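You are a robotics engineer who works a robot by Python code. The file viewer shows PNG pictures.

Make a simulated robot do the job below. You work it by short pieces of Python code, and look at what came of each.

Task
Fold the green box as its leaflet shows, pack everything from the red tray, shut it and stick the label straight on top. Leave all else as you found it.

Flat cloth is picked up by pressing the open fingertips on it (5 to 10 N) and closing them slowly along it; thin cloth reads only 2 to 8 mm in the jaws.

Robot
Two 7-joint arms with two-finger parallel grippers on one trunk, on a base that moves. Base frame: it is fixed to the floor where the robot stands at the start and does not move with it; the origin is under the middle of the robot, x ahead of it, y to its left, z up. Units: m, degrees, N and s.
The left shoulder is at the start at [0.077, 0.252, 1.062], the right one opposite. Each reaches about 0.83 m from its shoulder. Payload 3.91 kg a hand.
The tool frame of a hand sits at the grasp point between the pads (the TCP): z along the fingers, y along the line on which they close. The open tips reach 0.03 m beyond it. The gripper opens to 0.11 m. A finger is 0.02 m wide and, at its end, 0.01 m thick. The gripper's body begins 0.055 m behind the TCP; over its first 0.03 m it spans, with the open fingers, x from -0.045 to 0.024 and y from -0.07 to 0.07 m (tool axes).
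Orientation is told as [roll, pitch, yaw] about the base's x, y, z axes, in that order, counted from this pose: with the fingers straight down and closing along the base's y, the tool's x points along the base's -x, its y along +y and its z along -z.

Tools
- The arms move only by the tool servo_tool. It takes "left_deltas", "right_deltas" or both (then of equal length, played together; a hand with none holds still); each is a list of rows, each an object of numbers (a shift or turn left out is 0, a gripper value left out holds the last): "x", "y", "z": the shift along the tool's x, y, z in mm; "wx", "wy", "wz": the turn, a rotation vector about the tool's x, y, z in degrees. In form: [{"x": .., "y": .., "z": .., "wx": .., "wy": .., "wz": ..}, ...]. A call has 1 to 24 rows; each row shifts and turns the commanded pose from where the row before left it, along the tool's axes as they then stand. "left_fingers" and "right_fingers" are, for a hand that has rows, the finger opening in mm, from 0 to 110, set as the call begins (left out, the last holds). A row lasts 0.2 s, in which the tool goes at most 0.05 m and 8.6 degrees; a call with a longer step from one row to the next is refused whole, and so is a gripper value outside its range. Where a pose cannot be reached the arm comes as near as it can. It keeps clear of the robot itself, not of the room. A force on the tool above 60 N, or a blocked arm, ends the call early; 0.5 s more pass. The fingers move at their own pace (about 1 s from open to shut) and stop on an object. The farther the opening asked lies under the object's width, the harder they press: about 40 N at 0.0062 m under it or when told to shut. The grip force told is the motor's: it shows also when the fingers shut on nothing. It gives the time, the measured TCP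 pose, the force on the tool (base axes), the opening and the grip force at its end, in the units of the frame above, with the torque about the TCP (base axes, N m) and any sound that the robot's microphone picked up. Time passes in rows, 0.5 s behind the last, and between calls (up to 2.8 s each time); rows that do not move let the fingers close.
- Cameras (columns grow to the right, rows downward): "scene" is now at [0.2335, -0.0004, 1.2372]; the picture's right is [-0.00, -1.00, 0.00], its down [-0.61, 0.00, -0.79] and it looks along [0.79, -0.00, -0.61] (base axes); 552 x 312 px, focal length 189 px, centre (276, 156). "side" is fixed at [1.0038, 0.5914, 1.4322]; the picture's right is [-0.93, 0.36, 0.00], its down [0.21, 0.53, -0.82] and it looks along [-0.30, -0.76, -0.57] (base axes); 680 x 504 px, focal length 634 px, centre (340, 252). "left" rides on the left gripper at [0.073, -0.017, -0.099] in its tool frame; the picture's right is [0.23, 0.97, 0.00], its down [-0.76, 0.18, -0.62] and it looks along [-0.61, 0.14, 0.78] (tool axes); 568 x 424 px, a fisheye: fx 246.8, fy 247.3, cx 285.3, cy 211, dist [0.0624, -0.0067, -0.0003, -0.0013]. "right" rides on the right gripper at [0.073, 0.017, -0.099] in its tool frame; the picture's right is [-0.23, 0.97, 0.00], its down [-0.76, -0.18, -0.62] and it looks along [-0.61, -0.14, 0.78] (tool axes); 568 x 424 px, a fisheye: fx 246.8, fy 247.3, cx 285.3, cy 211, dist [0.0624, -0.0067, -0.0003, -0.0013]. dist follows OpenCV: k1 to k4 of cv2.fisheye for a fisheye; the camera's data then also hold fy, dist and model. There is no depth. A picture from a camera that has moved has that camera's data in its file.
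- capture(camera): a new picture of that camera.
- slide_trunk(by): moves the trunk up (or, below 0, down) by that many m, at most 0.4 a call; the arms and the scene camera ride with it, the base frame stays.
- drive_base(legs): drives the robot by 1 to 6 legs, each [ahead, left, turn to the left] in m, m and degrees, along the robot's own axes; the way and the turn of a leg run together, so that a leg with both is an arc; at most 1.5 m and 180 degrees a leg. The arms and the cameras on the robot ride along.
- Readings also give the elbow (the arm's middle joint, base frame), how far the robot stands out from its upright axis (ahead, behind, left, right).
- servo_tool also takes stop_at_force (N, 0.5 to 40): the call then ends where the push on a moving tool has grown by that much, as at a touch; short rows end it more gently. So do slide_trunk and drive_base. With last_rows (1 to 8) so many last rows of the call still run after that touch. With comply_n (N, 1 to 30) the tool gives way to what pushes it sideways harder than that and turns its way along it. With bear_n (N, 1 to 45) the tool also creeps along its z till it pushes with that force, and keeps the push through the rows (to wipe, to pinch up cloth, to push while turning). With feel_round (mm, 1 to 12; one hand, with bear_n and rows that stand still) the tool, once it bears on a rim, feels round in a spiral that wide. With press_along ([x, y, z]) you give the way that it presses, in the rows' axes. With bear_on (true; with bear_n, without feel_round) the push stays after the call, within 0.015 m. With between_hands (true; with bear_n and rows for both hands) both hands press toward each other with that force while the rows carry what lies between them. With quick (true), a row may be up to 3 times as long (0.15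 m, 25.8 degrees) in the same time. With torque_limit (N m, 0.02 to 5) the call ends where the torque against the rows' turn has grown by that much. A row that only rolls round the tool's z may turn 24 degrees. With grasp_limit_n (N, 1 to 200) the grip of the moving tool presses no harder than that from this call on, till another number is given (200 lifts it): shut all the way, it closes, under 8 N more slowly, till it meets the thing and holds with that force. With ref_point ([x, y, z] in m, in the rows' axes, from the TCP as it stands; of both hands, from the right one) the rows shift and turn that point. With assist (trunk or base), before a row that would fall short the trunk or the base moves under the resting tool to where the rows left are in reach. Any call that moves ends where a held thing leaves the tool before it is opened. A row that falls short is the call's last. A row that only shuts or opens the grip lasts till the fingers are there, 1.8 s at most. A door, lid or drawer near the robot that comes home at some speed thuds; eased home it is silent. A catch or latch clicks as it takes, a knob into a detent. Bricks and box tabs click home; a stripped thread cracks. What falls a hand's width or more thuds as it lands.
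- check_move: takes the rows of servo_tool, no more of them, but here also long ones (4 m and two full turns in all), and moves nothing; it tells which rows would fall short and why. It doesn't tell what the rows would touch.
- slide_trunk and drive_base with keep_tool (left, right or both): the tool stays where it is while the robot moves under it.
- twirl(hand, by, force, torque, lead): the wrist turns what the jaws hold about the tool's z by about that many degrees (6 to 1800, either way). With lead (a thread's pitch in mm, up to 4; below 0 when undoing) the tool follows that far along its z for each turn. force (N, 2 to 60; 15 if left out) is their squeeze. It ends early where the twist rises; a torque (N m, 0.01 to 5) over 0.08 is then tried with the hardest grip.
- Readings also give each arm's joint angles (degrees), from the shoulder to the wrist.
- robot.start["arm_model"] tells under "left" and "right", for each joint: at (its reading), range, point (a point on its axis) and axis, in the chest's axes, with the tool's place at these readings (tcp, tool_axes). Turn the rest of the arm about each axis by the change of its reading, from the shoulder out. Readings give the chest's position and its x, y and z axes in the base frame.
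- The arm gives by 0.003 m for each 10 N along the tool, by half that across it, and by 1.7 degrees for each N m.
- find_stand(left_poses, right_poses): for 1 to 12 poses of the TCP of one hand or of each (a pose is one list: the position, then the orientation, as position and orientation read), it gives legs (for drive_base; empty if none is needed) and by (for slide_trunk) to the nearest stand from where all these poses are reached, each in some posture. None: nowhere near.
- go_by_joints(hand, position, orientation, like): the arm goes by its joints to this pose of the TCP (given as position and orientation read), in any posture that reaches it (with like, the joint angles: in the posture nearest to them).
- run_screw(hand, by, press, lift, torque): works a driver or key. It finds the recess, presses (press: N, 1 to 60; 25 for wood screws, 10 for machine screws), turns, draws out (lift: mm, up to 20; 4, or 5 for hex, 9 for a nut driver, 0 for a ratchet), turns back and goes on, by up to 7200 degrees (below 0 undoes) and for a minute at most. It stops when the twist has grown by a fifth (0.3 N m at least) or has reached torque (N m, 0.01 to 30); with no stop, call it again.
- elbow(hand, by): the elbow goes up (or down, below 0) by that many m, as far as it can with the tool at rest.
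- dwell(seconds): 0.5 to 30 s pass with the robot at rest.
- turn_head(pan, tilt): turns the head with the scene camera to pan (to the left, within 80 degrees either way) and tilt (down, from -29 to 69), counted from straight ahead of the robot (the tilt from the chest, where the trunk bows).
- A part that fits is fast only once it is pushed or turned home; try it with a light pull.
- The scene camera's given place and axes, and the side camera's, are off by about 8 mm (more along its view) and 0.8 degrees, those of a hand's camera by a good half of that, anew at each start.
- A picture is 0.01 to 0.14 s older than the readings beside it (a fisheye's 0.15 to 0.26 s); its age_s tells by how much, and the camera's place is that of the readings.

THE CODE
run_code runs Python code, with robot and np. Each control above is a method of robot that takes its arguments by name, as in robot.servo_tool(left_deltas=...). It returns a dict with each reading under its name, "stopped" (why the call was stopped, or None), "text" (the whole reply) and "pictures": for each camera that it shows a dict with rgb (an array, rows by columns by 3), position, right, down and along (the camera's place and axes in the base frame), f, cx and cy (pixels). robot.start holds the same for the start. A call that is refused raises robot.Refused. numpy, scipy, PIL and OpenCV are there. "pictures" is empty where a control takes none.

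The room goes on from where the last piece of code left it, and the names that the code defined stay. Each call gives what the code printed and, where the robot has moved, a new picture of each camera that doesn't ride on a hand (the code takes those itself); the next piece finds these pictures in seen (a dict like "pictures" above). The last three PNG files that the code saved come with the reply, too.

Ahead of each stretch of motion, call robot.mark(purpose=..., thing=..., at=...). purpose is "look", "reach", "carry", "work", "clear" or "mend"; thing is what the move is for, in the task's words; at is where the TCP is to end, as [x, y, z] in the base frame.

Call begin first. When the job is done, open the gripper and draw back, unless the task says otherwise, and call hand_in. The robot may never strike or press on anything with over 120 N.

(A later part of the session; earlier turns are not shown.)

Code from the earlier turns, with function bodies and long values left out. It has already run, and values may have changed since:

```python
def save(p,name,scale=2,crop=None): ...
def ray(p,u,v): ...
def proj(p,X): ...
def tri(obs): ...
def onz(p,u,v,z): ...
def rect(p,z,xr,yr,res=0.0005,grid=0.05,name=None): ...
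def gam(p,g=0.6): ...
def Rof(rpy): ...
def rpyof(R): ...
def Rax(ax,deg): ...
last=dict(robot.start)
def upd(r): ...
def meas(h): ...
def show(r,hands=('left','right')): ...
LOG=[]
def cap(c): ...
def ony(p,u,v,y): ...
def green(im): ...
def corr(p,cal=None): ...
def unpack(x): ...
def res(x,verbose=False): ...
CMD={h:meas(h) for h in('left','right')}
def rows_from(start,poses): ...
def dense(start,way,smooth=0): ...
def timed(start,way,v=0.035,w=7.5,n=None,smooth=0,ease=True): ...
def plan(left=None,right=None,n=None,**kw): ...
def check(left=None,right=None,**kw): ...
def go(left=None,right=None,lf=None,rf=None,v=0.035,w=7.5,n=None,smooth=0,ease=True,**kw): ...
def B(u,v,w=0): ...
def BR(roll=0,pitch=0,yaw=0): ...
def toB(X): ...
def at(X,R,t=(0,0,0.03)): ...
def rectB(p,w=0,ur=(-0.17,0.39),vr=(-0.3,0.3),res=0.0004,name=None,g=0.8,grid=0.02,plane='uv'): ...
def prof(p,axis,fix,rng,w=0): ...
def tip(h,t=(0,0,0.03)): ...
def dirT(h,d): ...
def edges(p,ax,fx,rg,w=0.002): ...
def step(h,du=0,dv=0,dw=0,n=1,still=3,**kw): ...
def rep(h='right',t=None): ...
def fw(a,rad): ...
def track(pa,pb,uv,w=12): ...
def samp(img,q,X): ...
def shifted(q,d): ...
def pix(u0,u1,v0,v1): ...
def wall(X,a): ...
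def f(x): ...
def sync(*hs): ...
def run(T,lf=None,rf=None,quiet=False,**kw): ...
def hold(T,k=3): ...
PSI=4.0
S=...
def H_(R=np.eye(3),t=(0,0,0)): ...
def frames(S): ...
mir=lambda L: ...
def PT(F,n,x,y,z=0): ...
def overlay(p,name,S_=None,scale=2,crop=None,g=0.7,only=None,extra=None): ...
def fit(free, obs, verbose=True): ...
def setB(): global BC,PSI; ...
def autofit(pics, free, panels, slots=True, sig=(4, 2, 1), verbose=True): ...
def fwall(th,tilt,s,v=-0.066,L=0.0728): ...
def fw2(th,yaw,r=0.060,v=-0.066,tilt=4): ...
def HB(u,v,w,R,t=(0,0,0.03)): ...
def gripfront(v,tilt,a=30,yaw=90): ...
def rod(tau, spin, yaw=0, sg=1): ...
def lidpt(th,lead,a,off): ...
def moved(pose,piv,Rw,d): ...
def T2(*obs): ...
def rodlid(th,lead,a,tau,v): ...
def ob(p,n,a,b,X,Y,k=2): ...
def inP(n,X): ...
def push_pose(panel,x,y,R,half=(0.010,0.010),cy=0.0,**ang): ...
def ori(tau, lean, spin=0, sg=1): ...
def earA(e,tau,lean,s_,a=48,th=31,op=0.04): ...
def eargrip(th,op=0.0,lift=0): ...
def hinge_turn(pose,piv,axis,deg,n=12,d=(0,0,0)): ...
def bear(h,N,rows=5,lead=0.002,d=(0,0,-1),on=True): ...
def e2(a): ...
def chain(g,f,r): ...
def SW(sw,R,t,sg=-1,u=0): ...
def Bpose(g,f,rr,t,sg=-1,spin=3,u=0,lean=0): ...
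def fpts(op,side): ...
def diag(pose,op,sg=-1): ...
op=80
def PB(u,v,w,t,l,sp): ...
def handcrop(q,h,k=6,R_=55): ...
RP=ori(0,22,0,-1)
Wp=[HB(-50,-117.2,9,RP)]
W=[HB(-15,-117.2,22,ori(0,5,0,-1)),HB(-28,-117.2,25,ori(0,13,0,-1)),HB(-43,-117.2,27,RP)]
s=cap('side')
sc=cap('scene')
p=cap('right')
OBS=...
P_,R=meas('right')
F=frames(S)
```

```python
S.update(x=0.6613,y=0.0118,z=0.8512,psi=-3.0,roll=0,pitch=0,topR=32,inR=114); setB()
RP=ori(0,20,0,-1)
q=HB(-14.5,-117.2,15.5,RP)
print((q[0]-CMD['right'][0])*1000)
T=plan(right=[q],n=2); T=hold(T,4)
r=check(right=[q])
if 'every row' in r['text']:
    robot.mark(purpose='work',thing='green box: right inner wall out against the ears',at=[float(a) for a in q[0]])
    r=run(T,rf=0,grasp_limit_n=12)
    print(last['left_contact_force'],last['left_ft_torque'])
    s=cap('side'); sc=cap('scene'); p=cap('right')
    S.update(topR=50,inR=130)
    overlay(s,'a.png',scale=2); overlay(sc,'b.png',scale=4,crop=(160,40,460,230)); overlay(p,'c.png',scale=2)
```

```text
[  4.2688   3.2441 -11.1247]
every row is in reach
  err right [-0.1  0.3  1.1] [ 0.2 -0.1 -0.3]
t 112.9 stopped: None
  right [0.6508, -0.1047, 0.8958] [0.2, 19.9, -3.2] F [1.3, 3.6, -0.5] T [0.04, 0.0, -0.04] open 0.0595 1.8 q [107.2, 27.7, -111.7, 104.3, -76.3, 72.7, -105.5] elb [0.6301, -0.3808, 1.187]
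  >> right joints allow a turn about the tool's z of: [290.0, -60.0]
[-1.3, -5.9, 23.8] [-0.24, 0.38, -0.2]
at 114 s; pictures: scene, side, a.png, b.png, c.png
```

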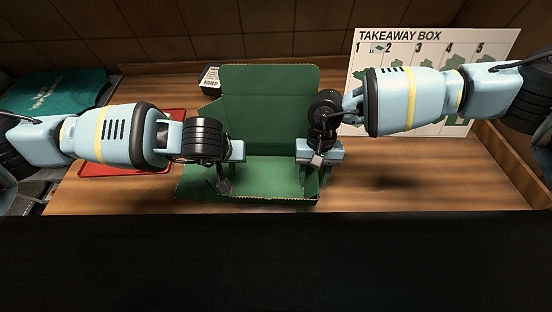

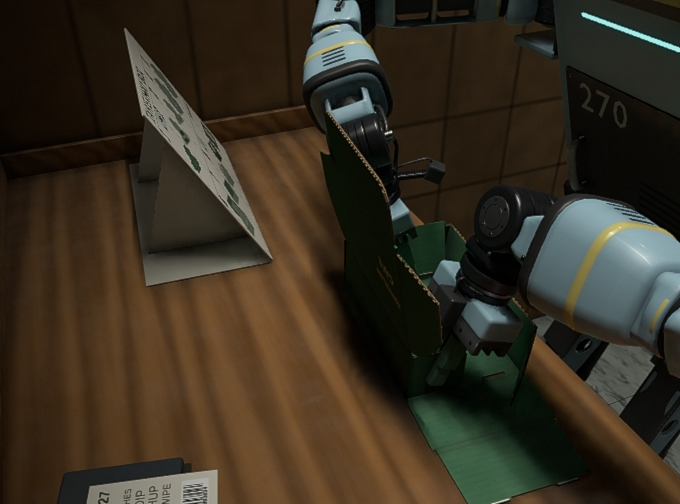

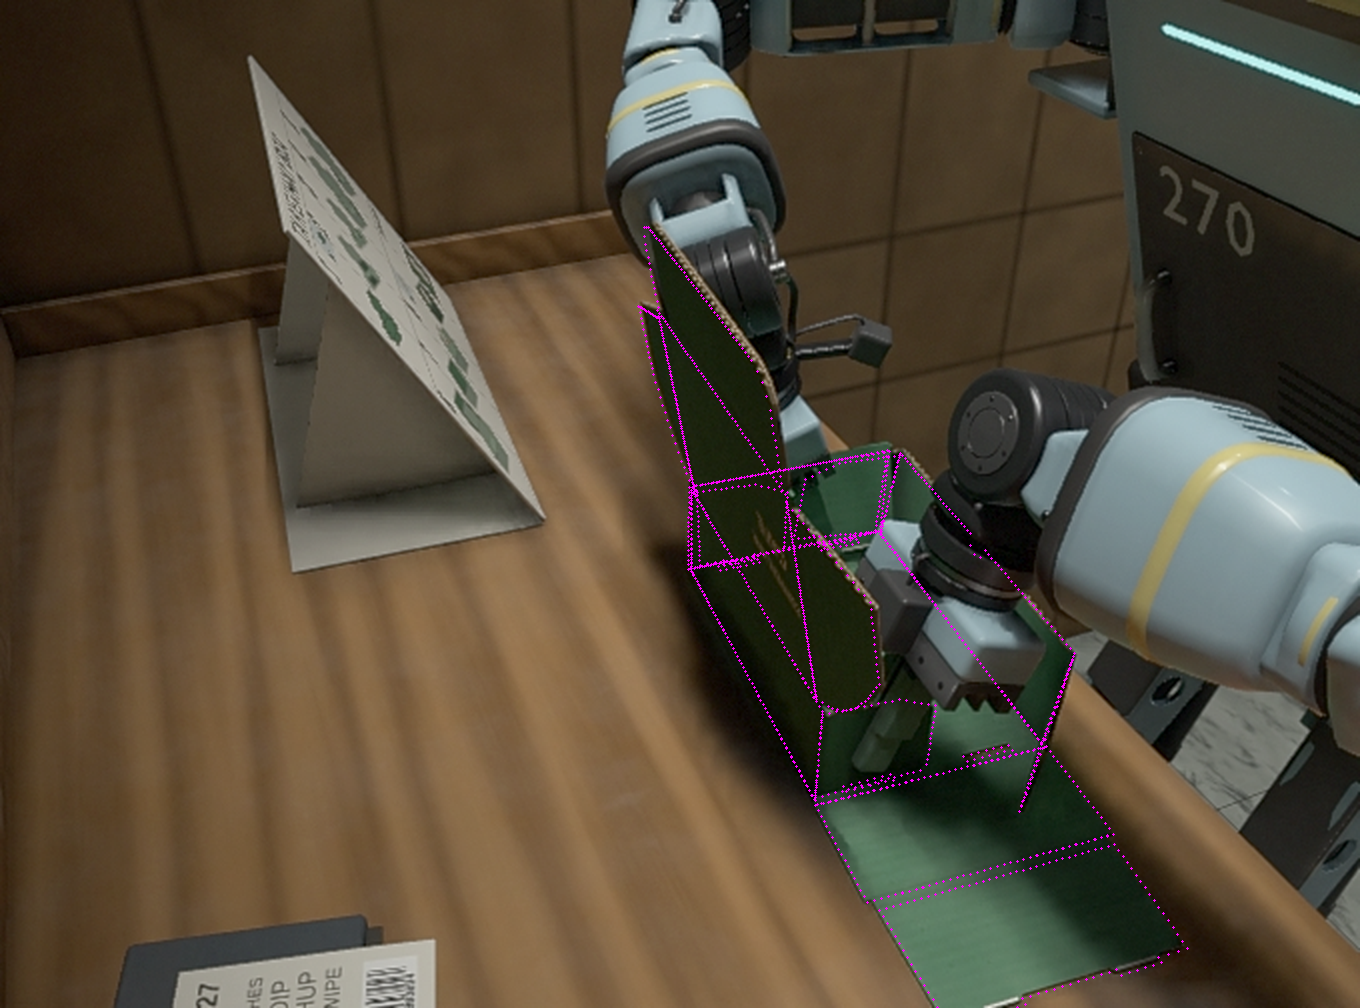

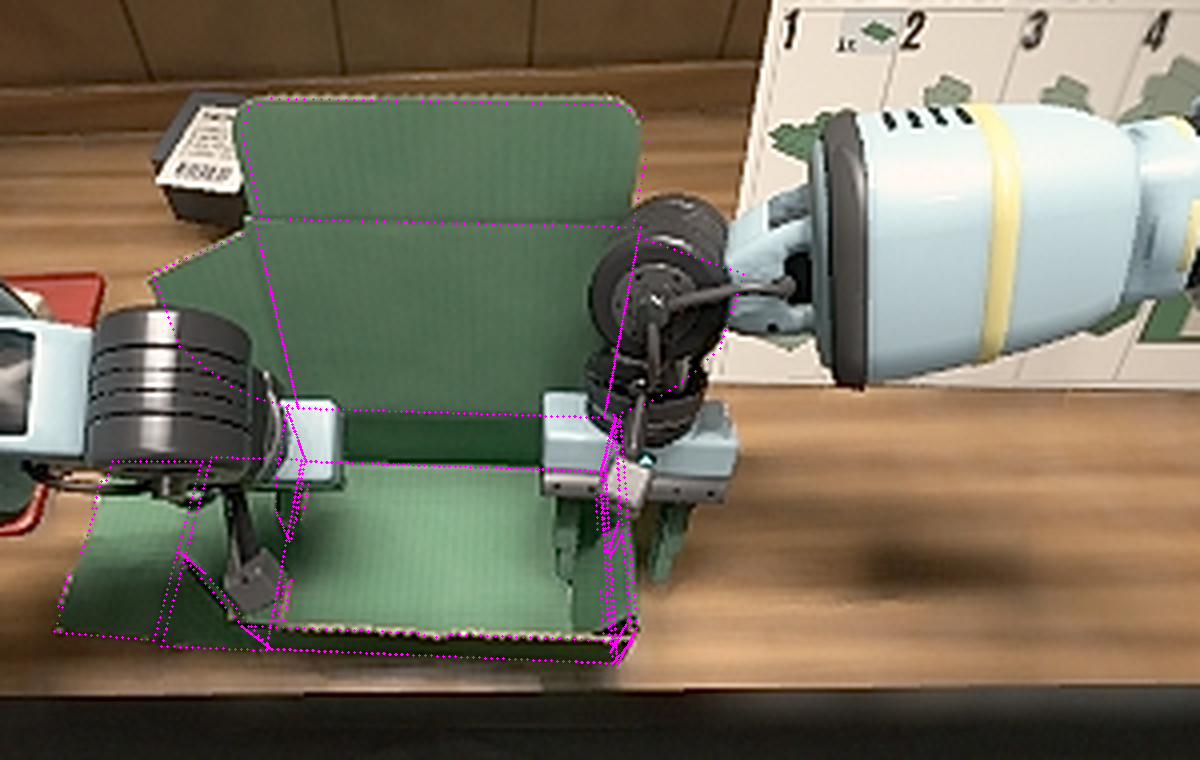

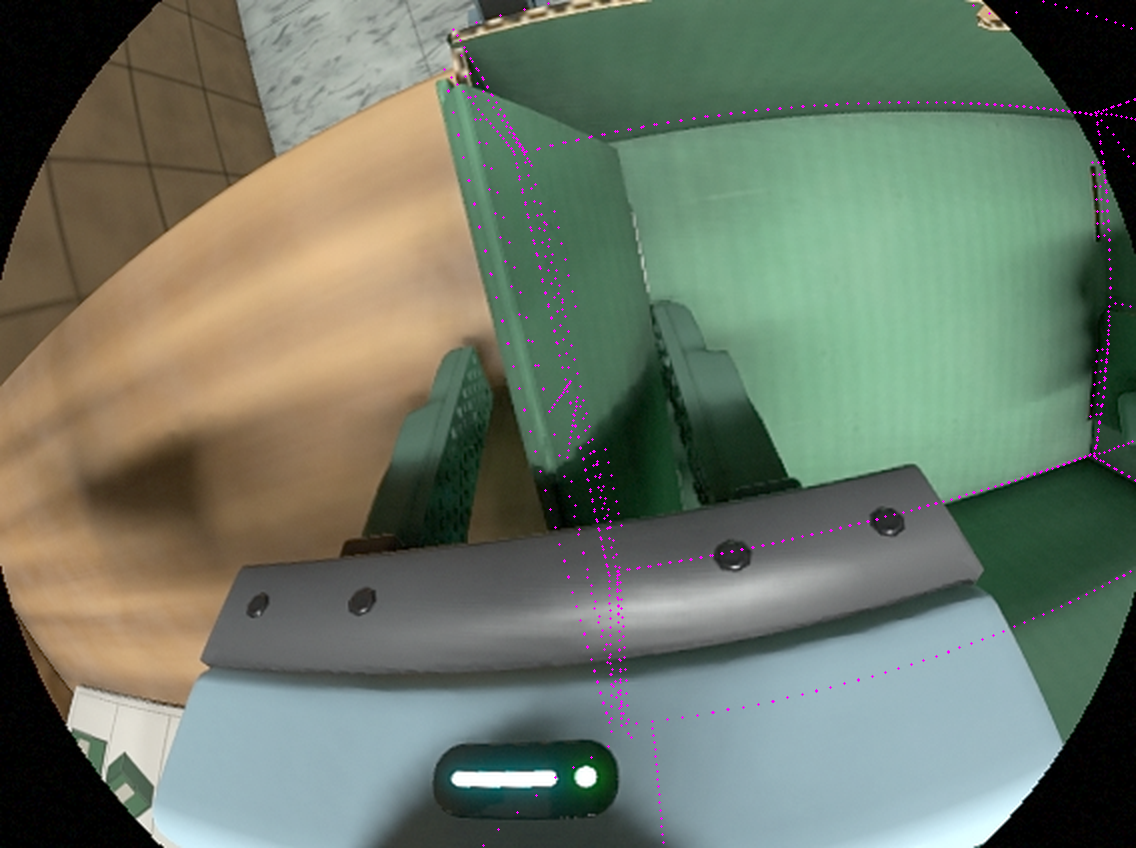

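```python
r=upd(robot.servo_tool(right_deltas=[{}]*8,right_fingers=0)); show(r,('right',))
print(last['left_contact_force'],last['left_ft_torque'])
s=cap('side'); sc=cap('scene'); p=cap('right')
overlay(s,'a.png',scale=2); overlay(sc,'b.png',scale=4,crop=(160,40,460,230)); overlay(p,'c.png',scale=2)
```

```text
t 118.0 stopped: None
  right [0.6499, -0.1066, 0.8951] [-0.5, 20.0, -3.4] F [1.0, 1.9, 1.1] T [-0.46, 0.1, 0.1] open 0.0096 14.2 q [107.3, 27.1, -112.4, 103.7, -76.0, 72.9, -105.7] elb [0.6293, -0.3797, 1.1909]
  >> right joints allow a turn about the tool's z of: [290.0, -60.0]
[-3.3, -4.6, 23.7] [-0.34, 0.27, -0.19]
at 118 s; pictures: scene, side, a.png, b.png, c.png
```

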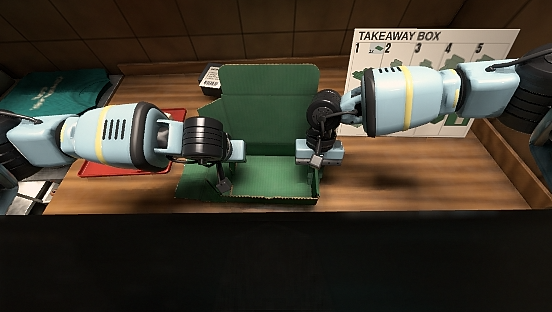

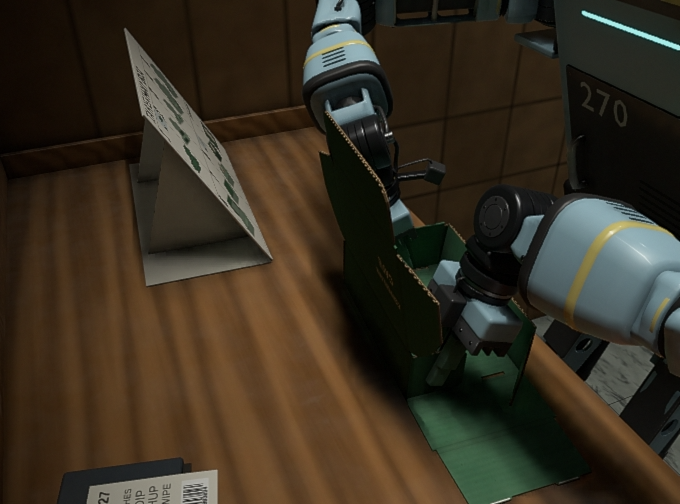

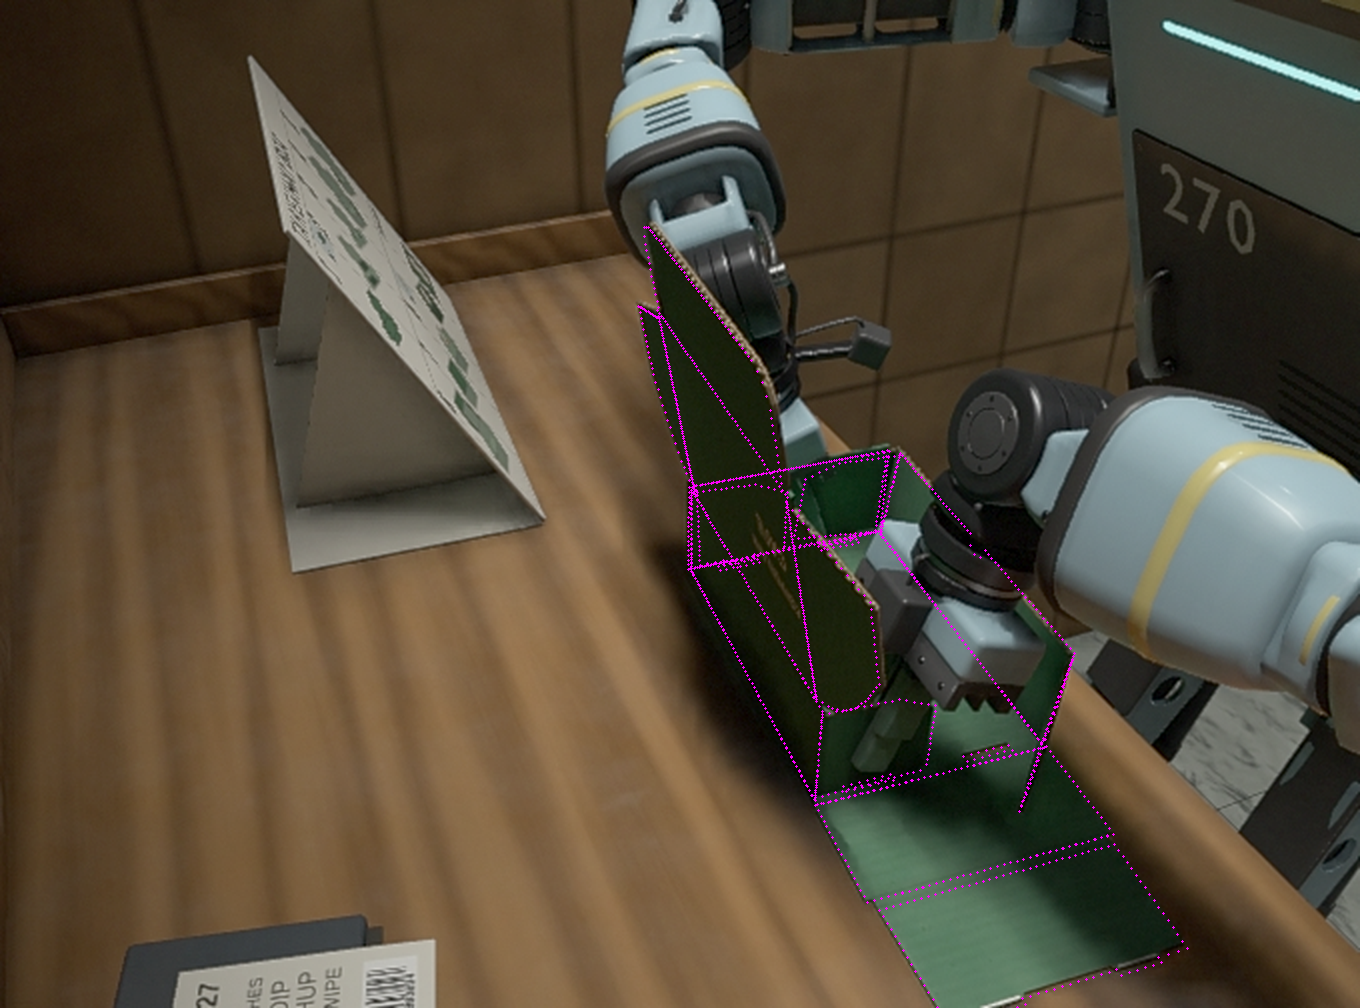

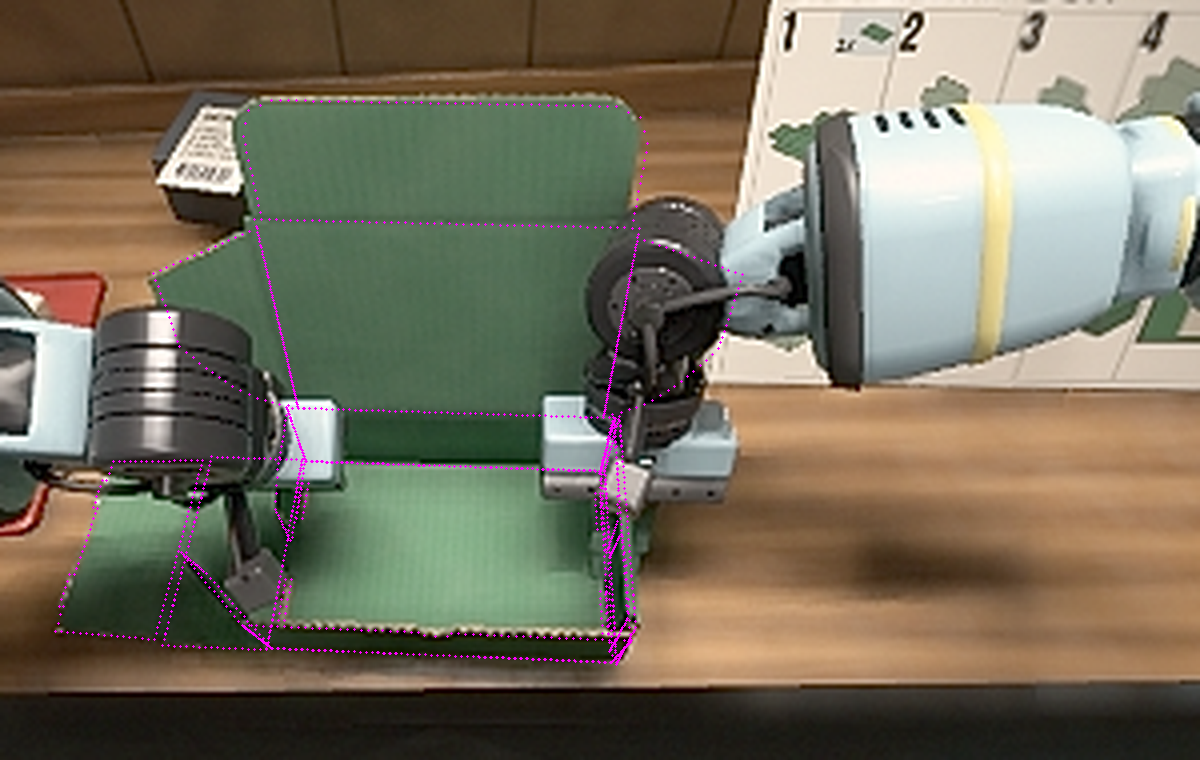

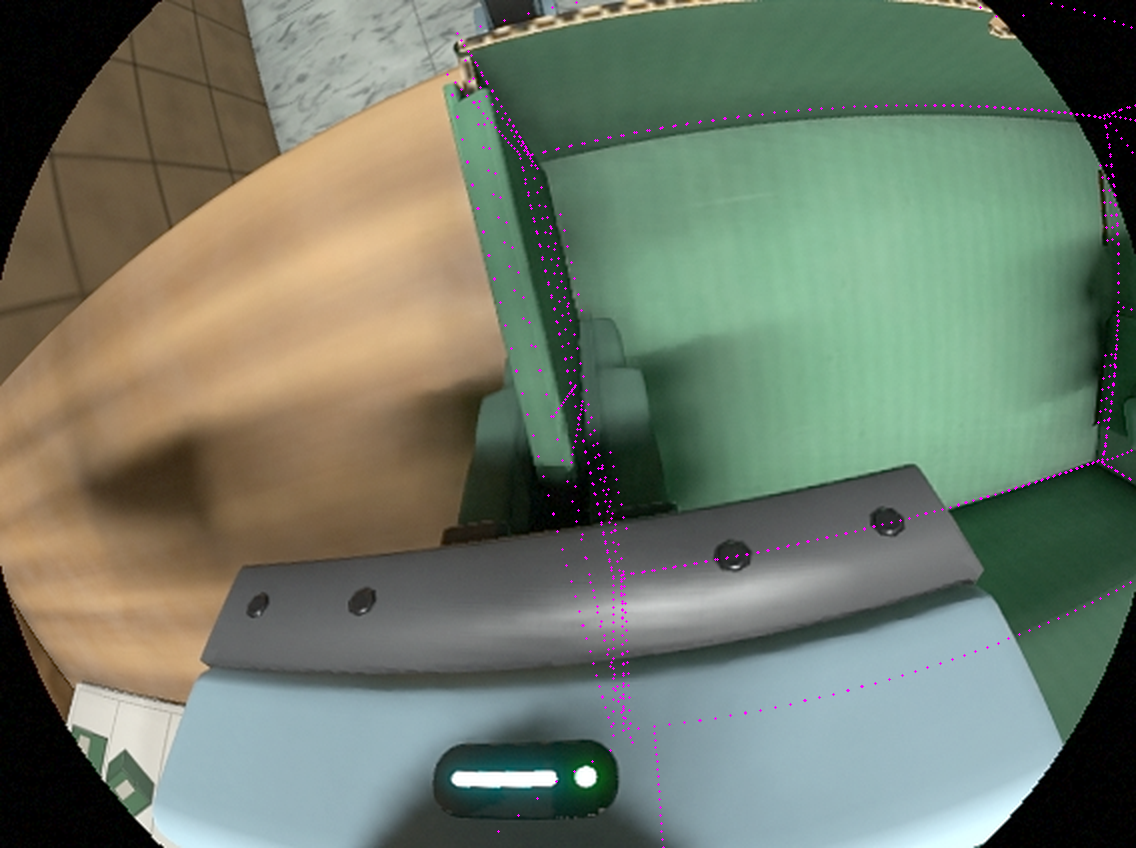

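```python
robot.mark(purpose='work',thing='green box: right wall tabs into their slots',at=[float(a) for a in CMD['right'][0]+[0,0,-0.007]])
r=bear('right',36,rows=7,lead=0.002,on=False)
print(tip('right'),last['left_contact_force'])
s=cap('side'); sc=cap('scene'); p=cap('right')
S.update(topR=90,inR=90)
save(gam(p,0.7),'a.png',5,crop=(190,0,390,280)); overlay(s,'b.png',scale=4,crop=(300,140,560,360),only=['front','outR','topR','inR'])
```

```text
t 120.0 stopped: None
  right [0.6514, -0.1068, 0.8838] [0.0, 18.6, -3.1] F [-3.4, -8.3, 32.7] T [-0.24, -0.72, 0.12] open 0.0091 11.8 q [106.2, 27.1, -112.8, 103.5, -78.2, 71.5, -105.6] elb [0.6292, -0.3785, 1.1835]
  >> right joints allow a turn about the tool's z of: [290.0, -60.0]
[ -13.2 -118.9    4.4] [1.7, -4.1, 23.9]
at 120 s; pictures: scene, side, a.png, b.png
```

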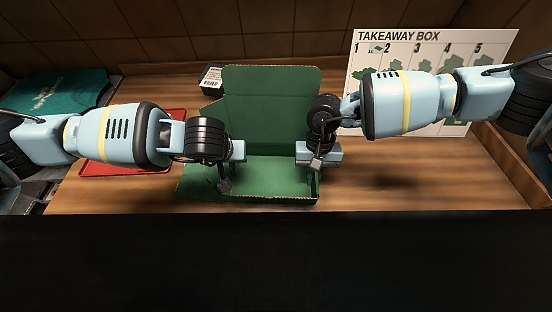

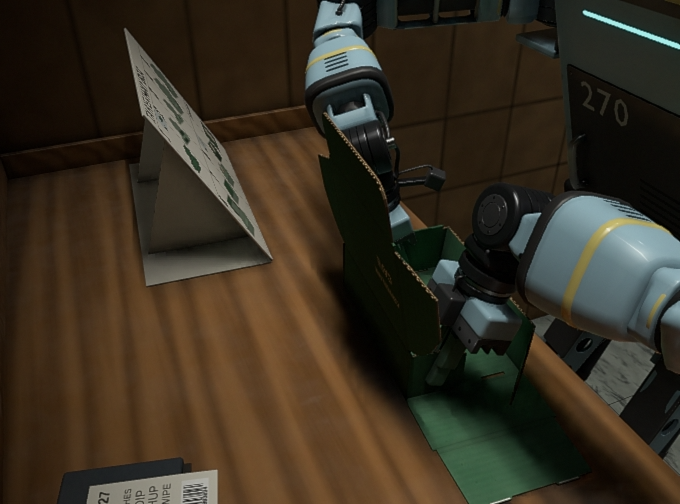

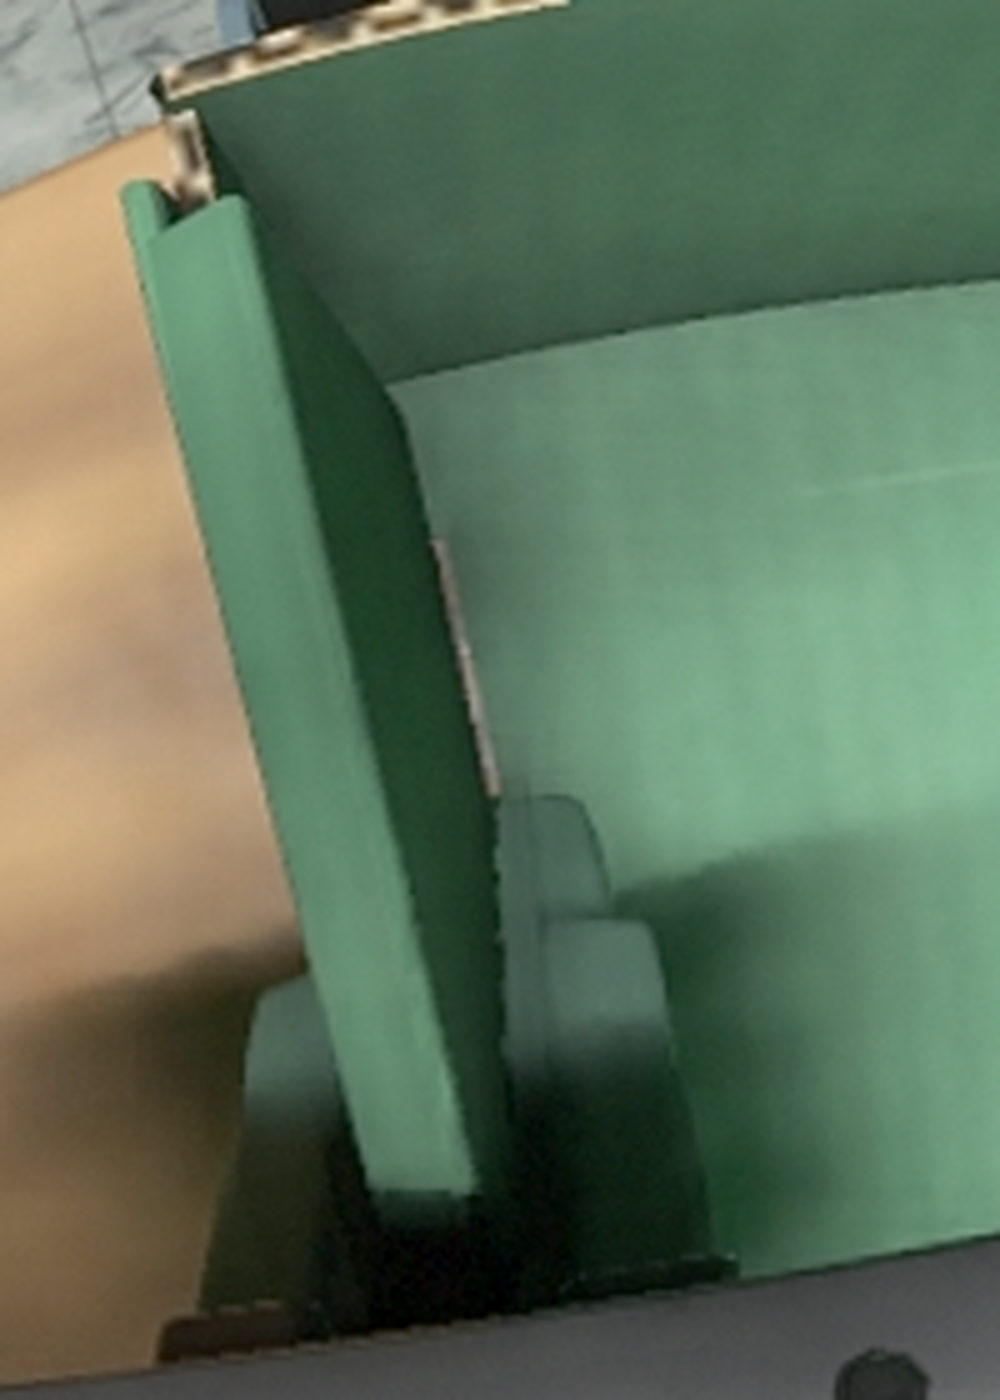

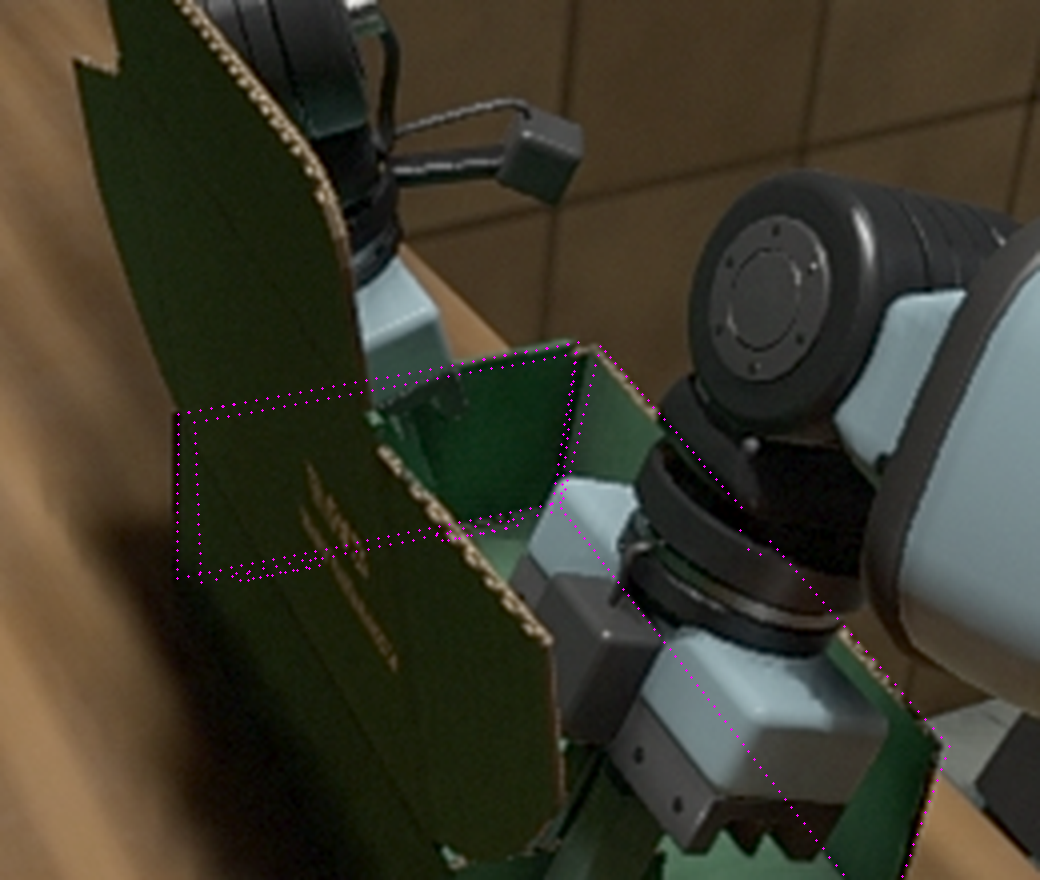

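```python
print(r['text']); print([k for k in r.keys()])
p_before=[q for q in LOG if q.get('cam')=='right'][-2]
save(gam(p,0.6),'a.png',14,crop=(205,5,295,100)); save(gam(p_before,0.6),'b.png',14,crop=(205,5,295,100)); save(gam(p,0.55),'c.png',10,crop=(250,70,330,180))
```

```text
time: 120.0
left_position: [0.7052, 0.1249, 0.9037]
left_orientation: [-0.2, -21.7, -1.1]
left_contact_force: [1.7, -4.1, 23.9]
left_mean force: [1.14, -5.07, 23.38]
left_ft_torque: [0.19, 0.33, -0.2]
left_opening: 0.002
left_finger_force: 40.3
left_joint angles: [92.7, 37.2, -97.3, 121.9, -131.2, 81.2, -91.2]
left_elbow: [0.5913, 0.4268, 1.1291]
right_position: [0.6514, -0.1068, 0.8838]
right_orientation: [0.0, 18.6, -3.1]
right_contact_force: [-3.4, -8.3, 32.7]
right_mean force: [-3.55, -7.98, 28.17]
right_ft_torque: [-0.24, -0.72, 0.12]
right_opening: 0.0091
right_finger_force: 11.8
right_joint angles: [106.2, 27.1, -112.8, 103.5, -78.2, 71.5, -105.6]
right_elbow: [0.6292, -0.3785, 1.1835]
right joints allow a turn about the tool's z of: [290.0, -60.0]
trunk travel left (down, up): [-0.464, 0.051]
robot x, y, heading: [0.2789, -0.0012, -0.2]
stands out: [0.489, 0.28, 0.494, 0.452]
chest position: [0.2981, -0.0019, 1.2147]
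chest axes: [[0.9502, 0.0004, -0.3115], [0.0, 1.0, 0.0013], [0.3115, -0.0012, 0.9502]]
head pan, tilt: [0.0, 57.9]
['stopped', 'text', 'time', 'left_position', 'left_orientation', 'left_contact_force', 'left_mean force', 'left_ft_torque', 'left_opening', 'left_finger_force', 'left_joint angles', 'left_elbow', 'right_position', 'right_orientation', 'right_contact_force', 'right_mean force', 'right_ft_torque', 'right_opening', 'right_finger_force', 'right_joint angles', 'right_elbow', "right joints allow a turn about the tool's z of", 'trunk travel left (down, up)', 'robot x, y, heading', 'stands out', 'chest position', 'chest axes', 'head pan, tilt', 'pictures']
at 120 s; pictures: a.png, b.png, c.png
```

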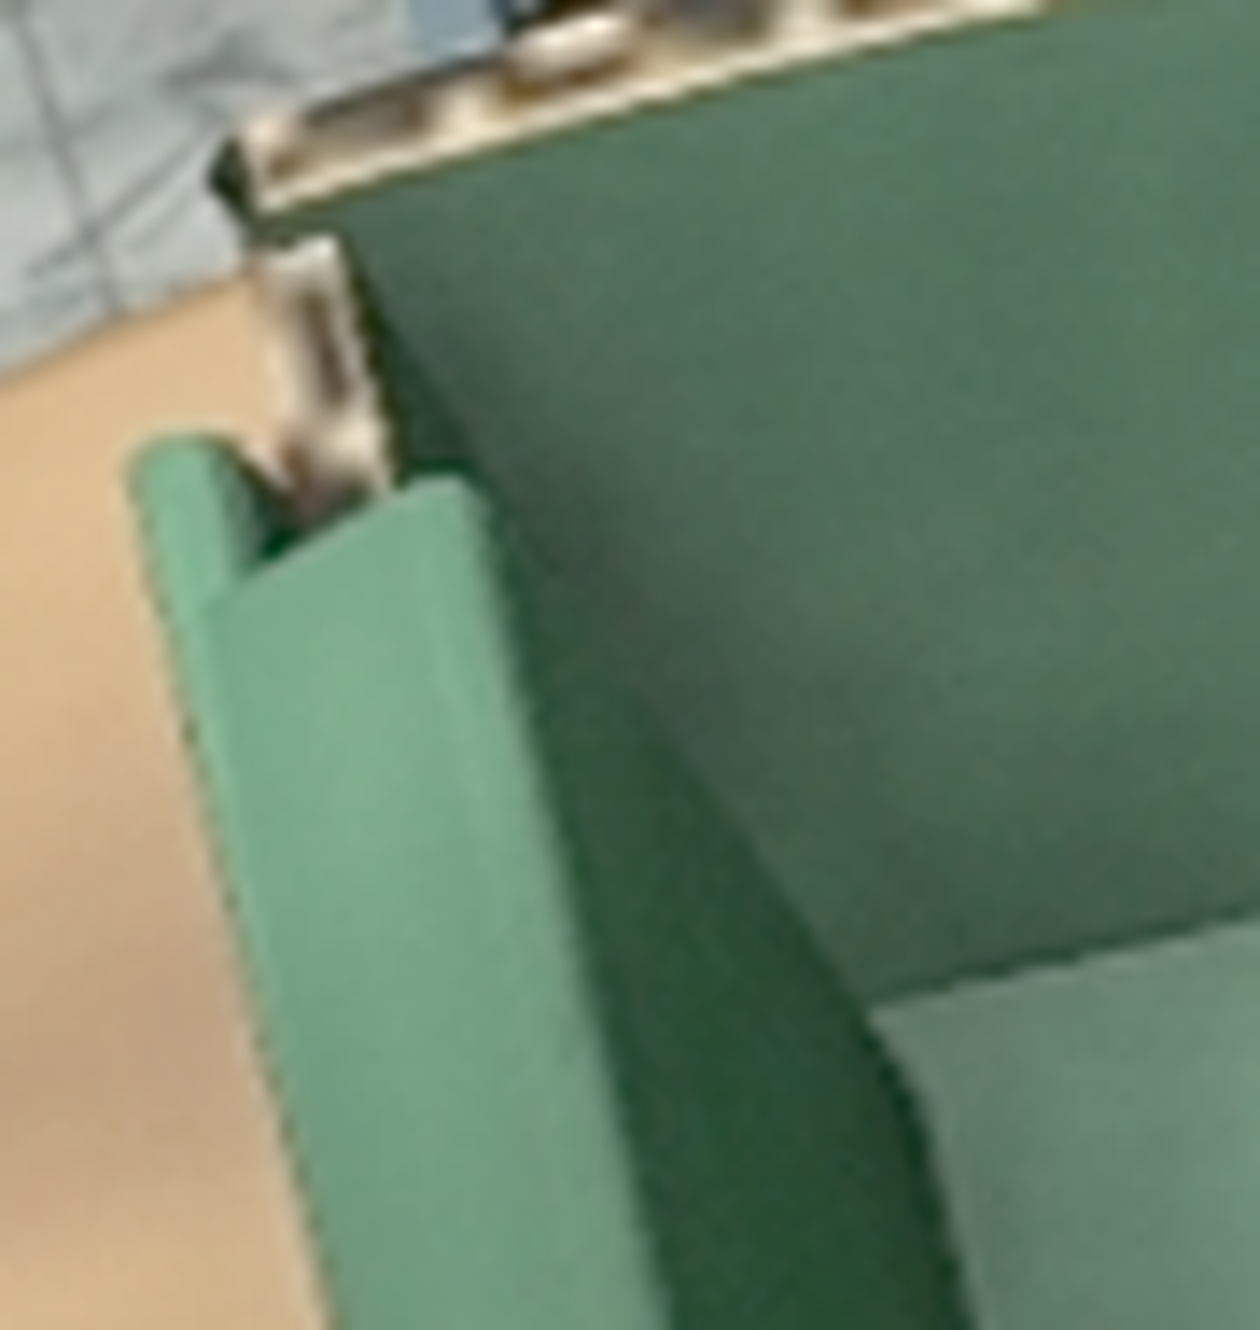

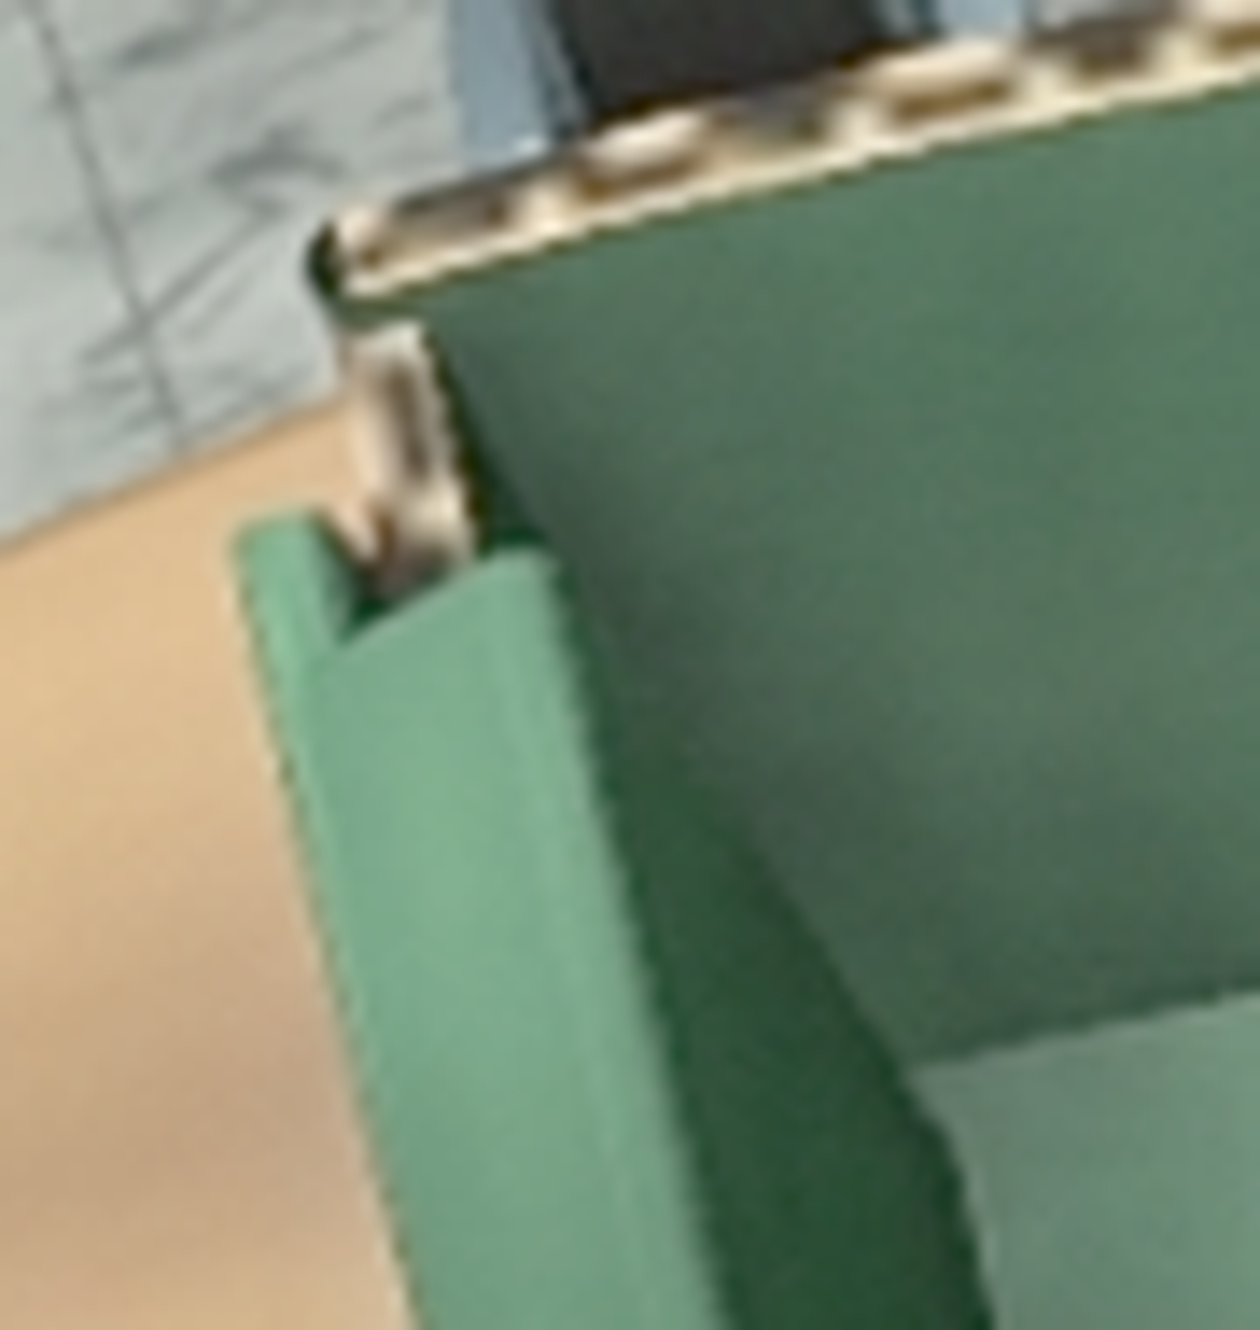

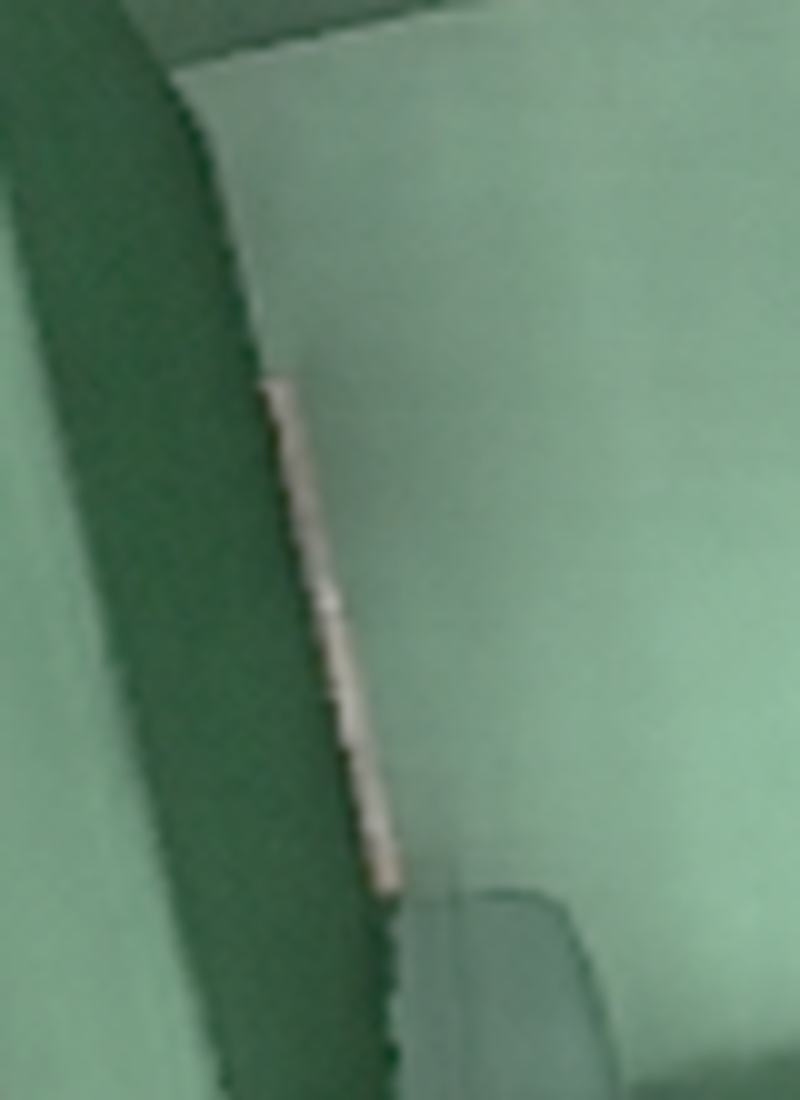

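```python
Z=lambda X,Y,o=(205,5),k=14:(o[0]+X/k,o[1]+Y/k)
for pp,pts in((p,[(250,160),(178,470),(905,1100),(868,1015)]),):
    OBS=[ob(pp,'front',-117,72.3,*Z(*pts[0]),1),ob(pp,'outR',77.5,73,*Z(*pts[1]),1),ob(s,'back',-117,0,408.5,401,1),ob(s,'front',117,72.3,300+942/4,140+745/4,1),ob(s,'back',117,0,300+175/4,140+577/4,1),ob(pp,'base',-55.8,-111.8,250+290/10,70+376/10,1)]
    fit(['x','y','psi','front','outR'],OBS)
q=corr(p)
for a in(40,50,60,70,80,90):
    F=frames({**S,'topR':a,'inR':180-a-(S['outR']-90)})
    A_=proj(q,PT(F,'topR',73.5,0,-1.2))+.5;B_=proj(q,PT(F,'topR',73.5,6.6,-1.2))+.5; C_=proj(q,PT(F,'inR',70.5,71.6,-1.2))+.5
    print(a,((A_-[205,5])*14).round(0),((B_-A_)*14).round(0),((C_-[205,5])*14).round(0),(toB(PT(F,'inR',40,75.1))*1000).round(1))
```

```text
{'x': np.float64(0.6646), 'y': np.float64(0.0119), 'psi': np.float64(-1.6674), 'front': np.float64(83.7983), 'outR': np.float64(90.413)} res [-0.7  0.1 -0.6 -1.7 -0.7  0.8 -0.2 -0.2 -1.3  3.1  1.2  1.8]
40 [159. 615.] [ 119. -136.] [ 889. 1113.] [ -34.  -116.1    3.1]
50 [164. 611.] [ 170. -137.] [ 911. 1110.] [ -34.1 -115.3    2.3]
60 [169. 607.] [ 215. -134.] [ 930. 1110.] [ -34.1 -114.6    1.4]
70 [176. 603.] [ 251. -125.] [ 944. 1111.] [ -34.1 -114.2    0.3]
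80 [184. 599.] [ 279. -113.] [ 954. 1113.] [ -34.1 -113.9   -0.8]
90 [193. 595.] [297. -98.] [ 960. 1117.] [ -34.1 -113.8   -1.9]
at 120 s; pictures: none, as the robot has not moved
```

```python
setB()
P_,R=meas('right'); piv=P_+R@np.array([-0.010,0,0.03])
ax=Rax([0,0,1],PSI)@np.array([0,1,0.])
T={'right':hinge_turn(CMD['right'],piv,ax,7.5,n=4)}
r=check(right=T['right'])
if 'every row' in r['text']:
    robot.mark(purpose='work',thing='green box: press the right wall\'s top down, tabs into slots',at=[float(a) for a in T['right'][-1][0]])
    r=run(hold(T,4),bear_n=38,press_along=dirT('right',(0,0,-1)))
    print(tip('right'),last['left_contact_force'])
    s=cap('side'); sc=cap('scene'); p=cap('right')
    save(gam(p,0.6),'a.png',8,crop=(200,0,340,180)); overlay(s,'b.png',scale=2)
```

```text
every row is in reach
  err right [-1.6 -0.9  9.2] [ 0.1 -5.3  0.4]
t 121.8 stopped: None
  right [0.6518, -0.1065, 0.8837] [0.2, 20.8, -2.6] F [-17.5, -11.3, 40.2] T [-0.44, -3.81, 0.17] open 0.0092 12.7 q [105.4, 26.8, -112.1, 101.3, -75.9, 72.9, -108.2] elb [0.6279, -0.3777, 1.1827]
  >> right joints allow a turn about the tool's z of: [300.0, -60.0]
[ -20.  -118.5    4.7] [5.2, -5.7, 21.4]
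at 122 s; pictures: scene, side, a.png, b.png
```

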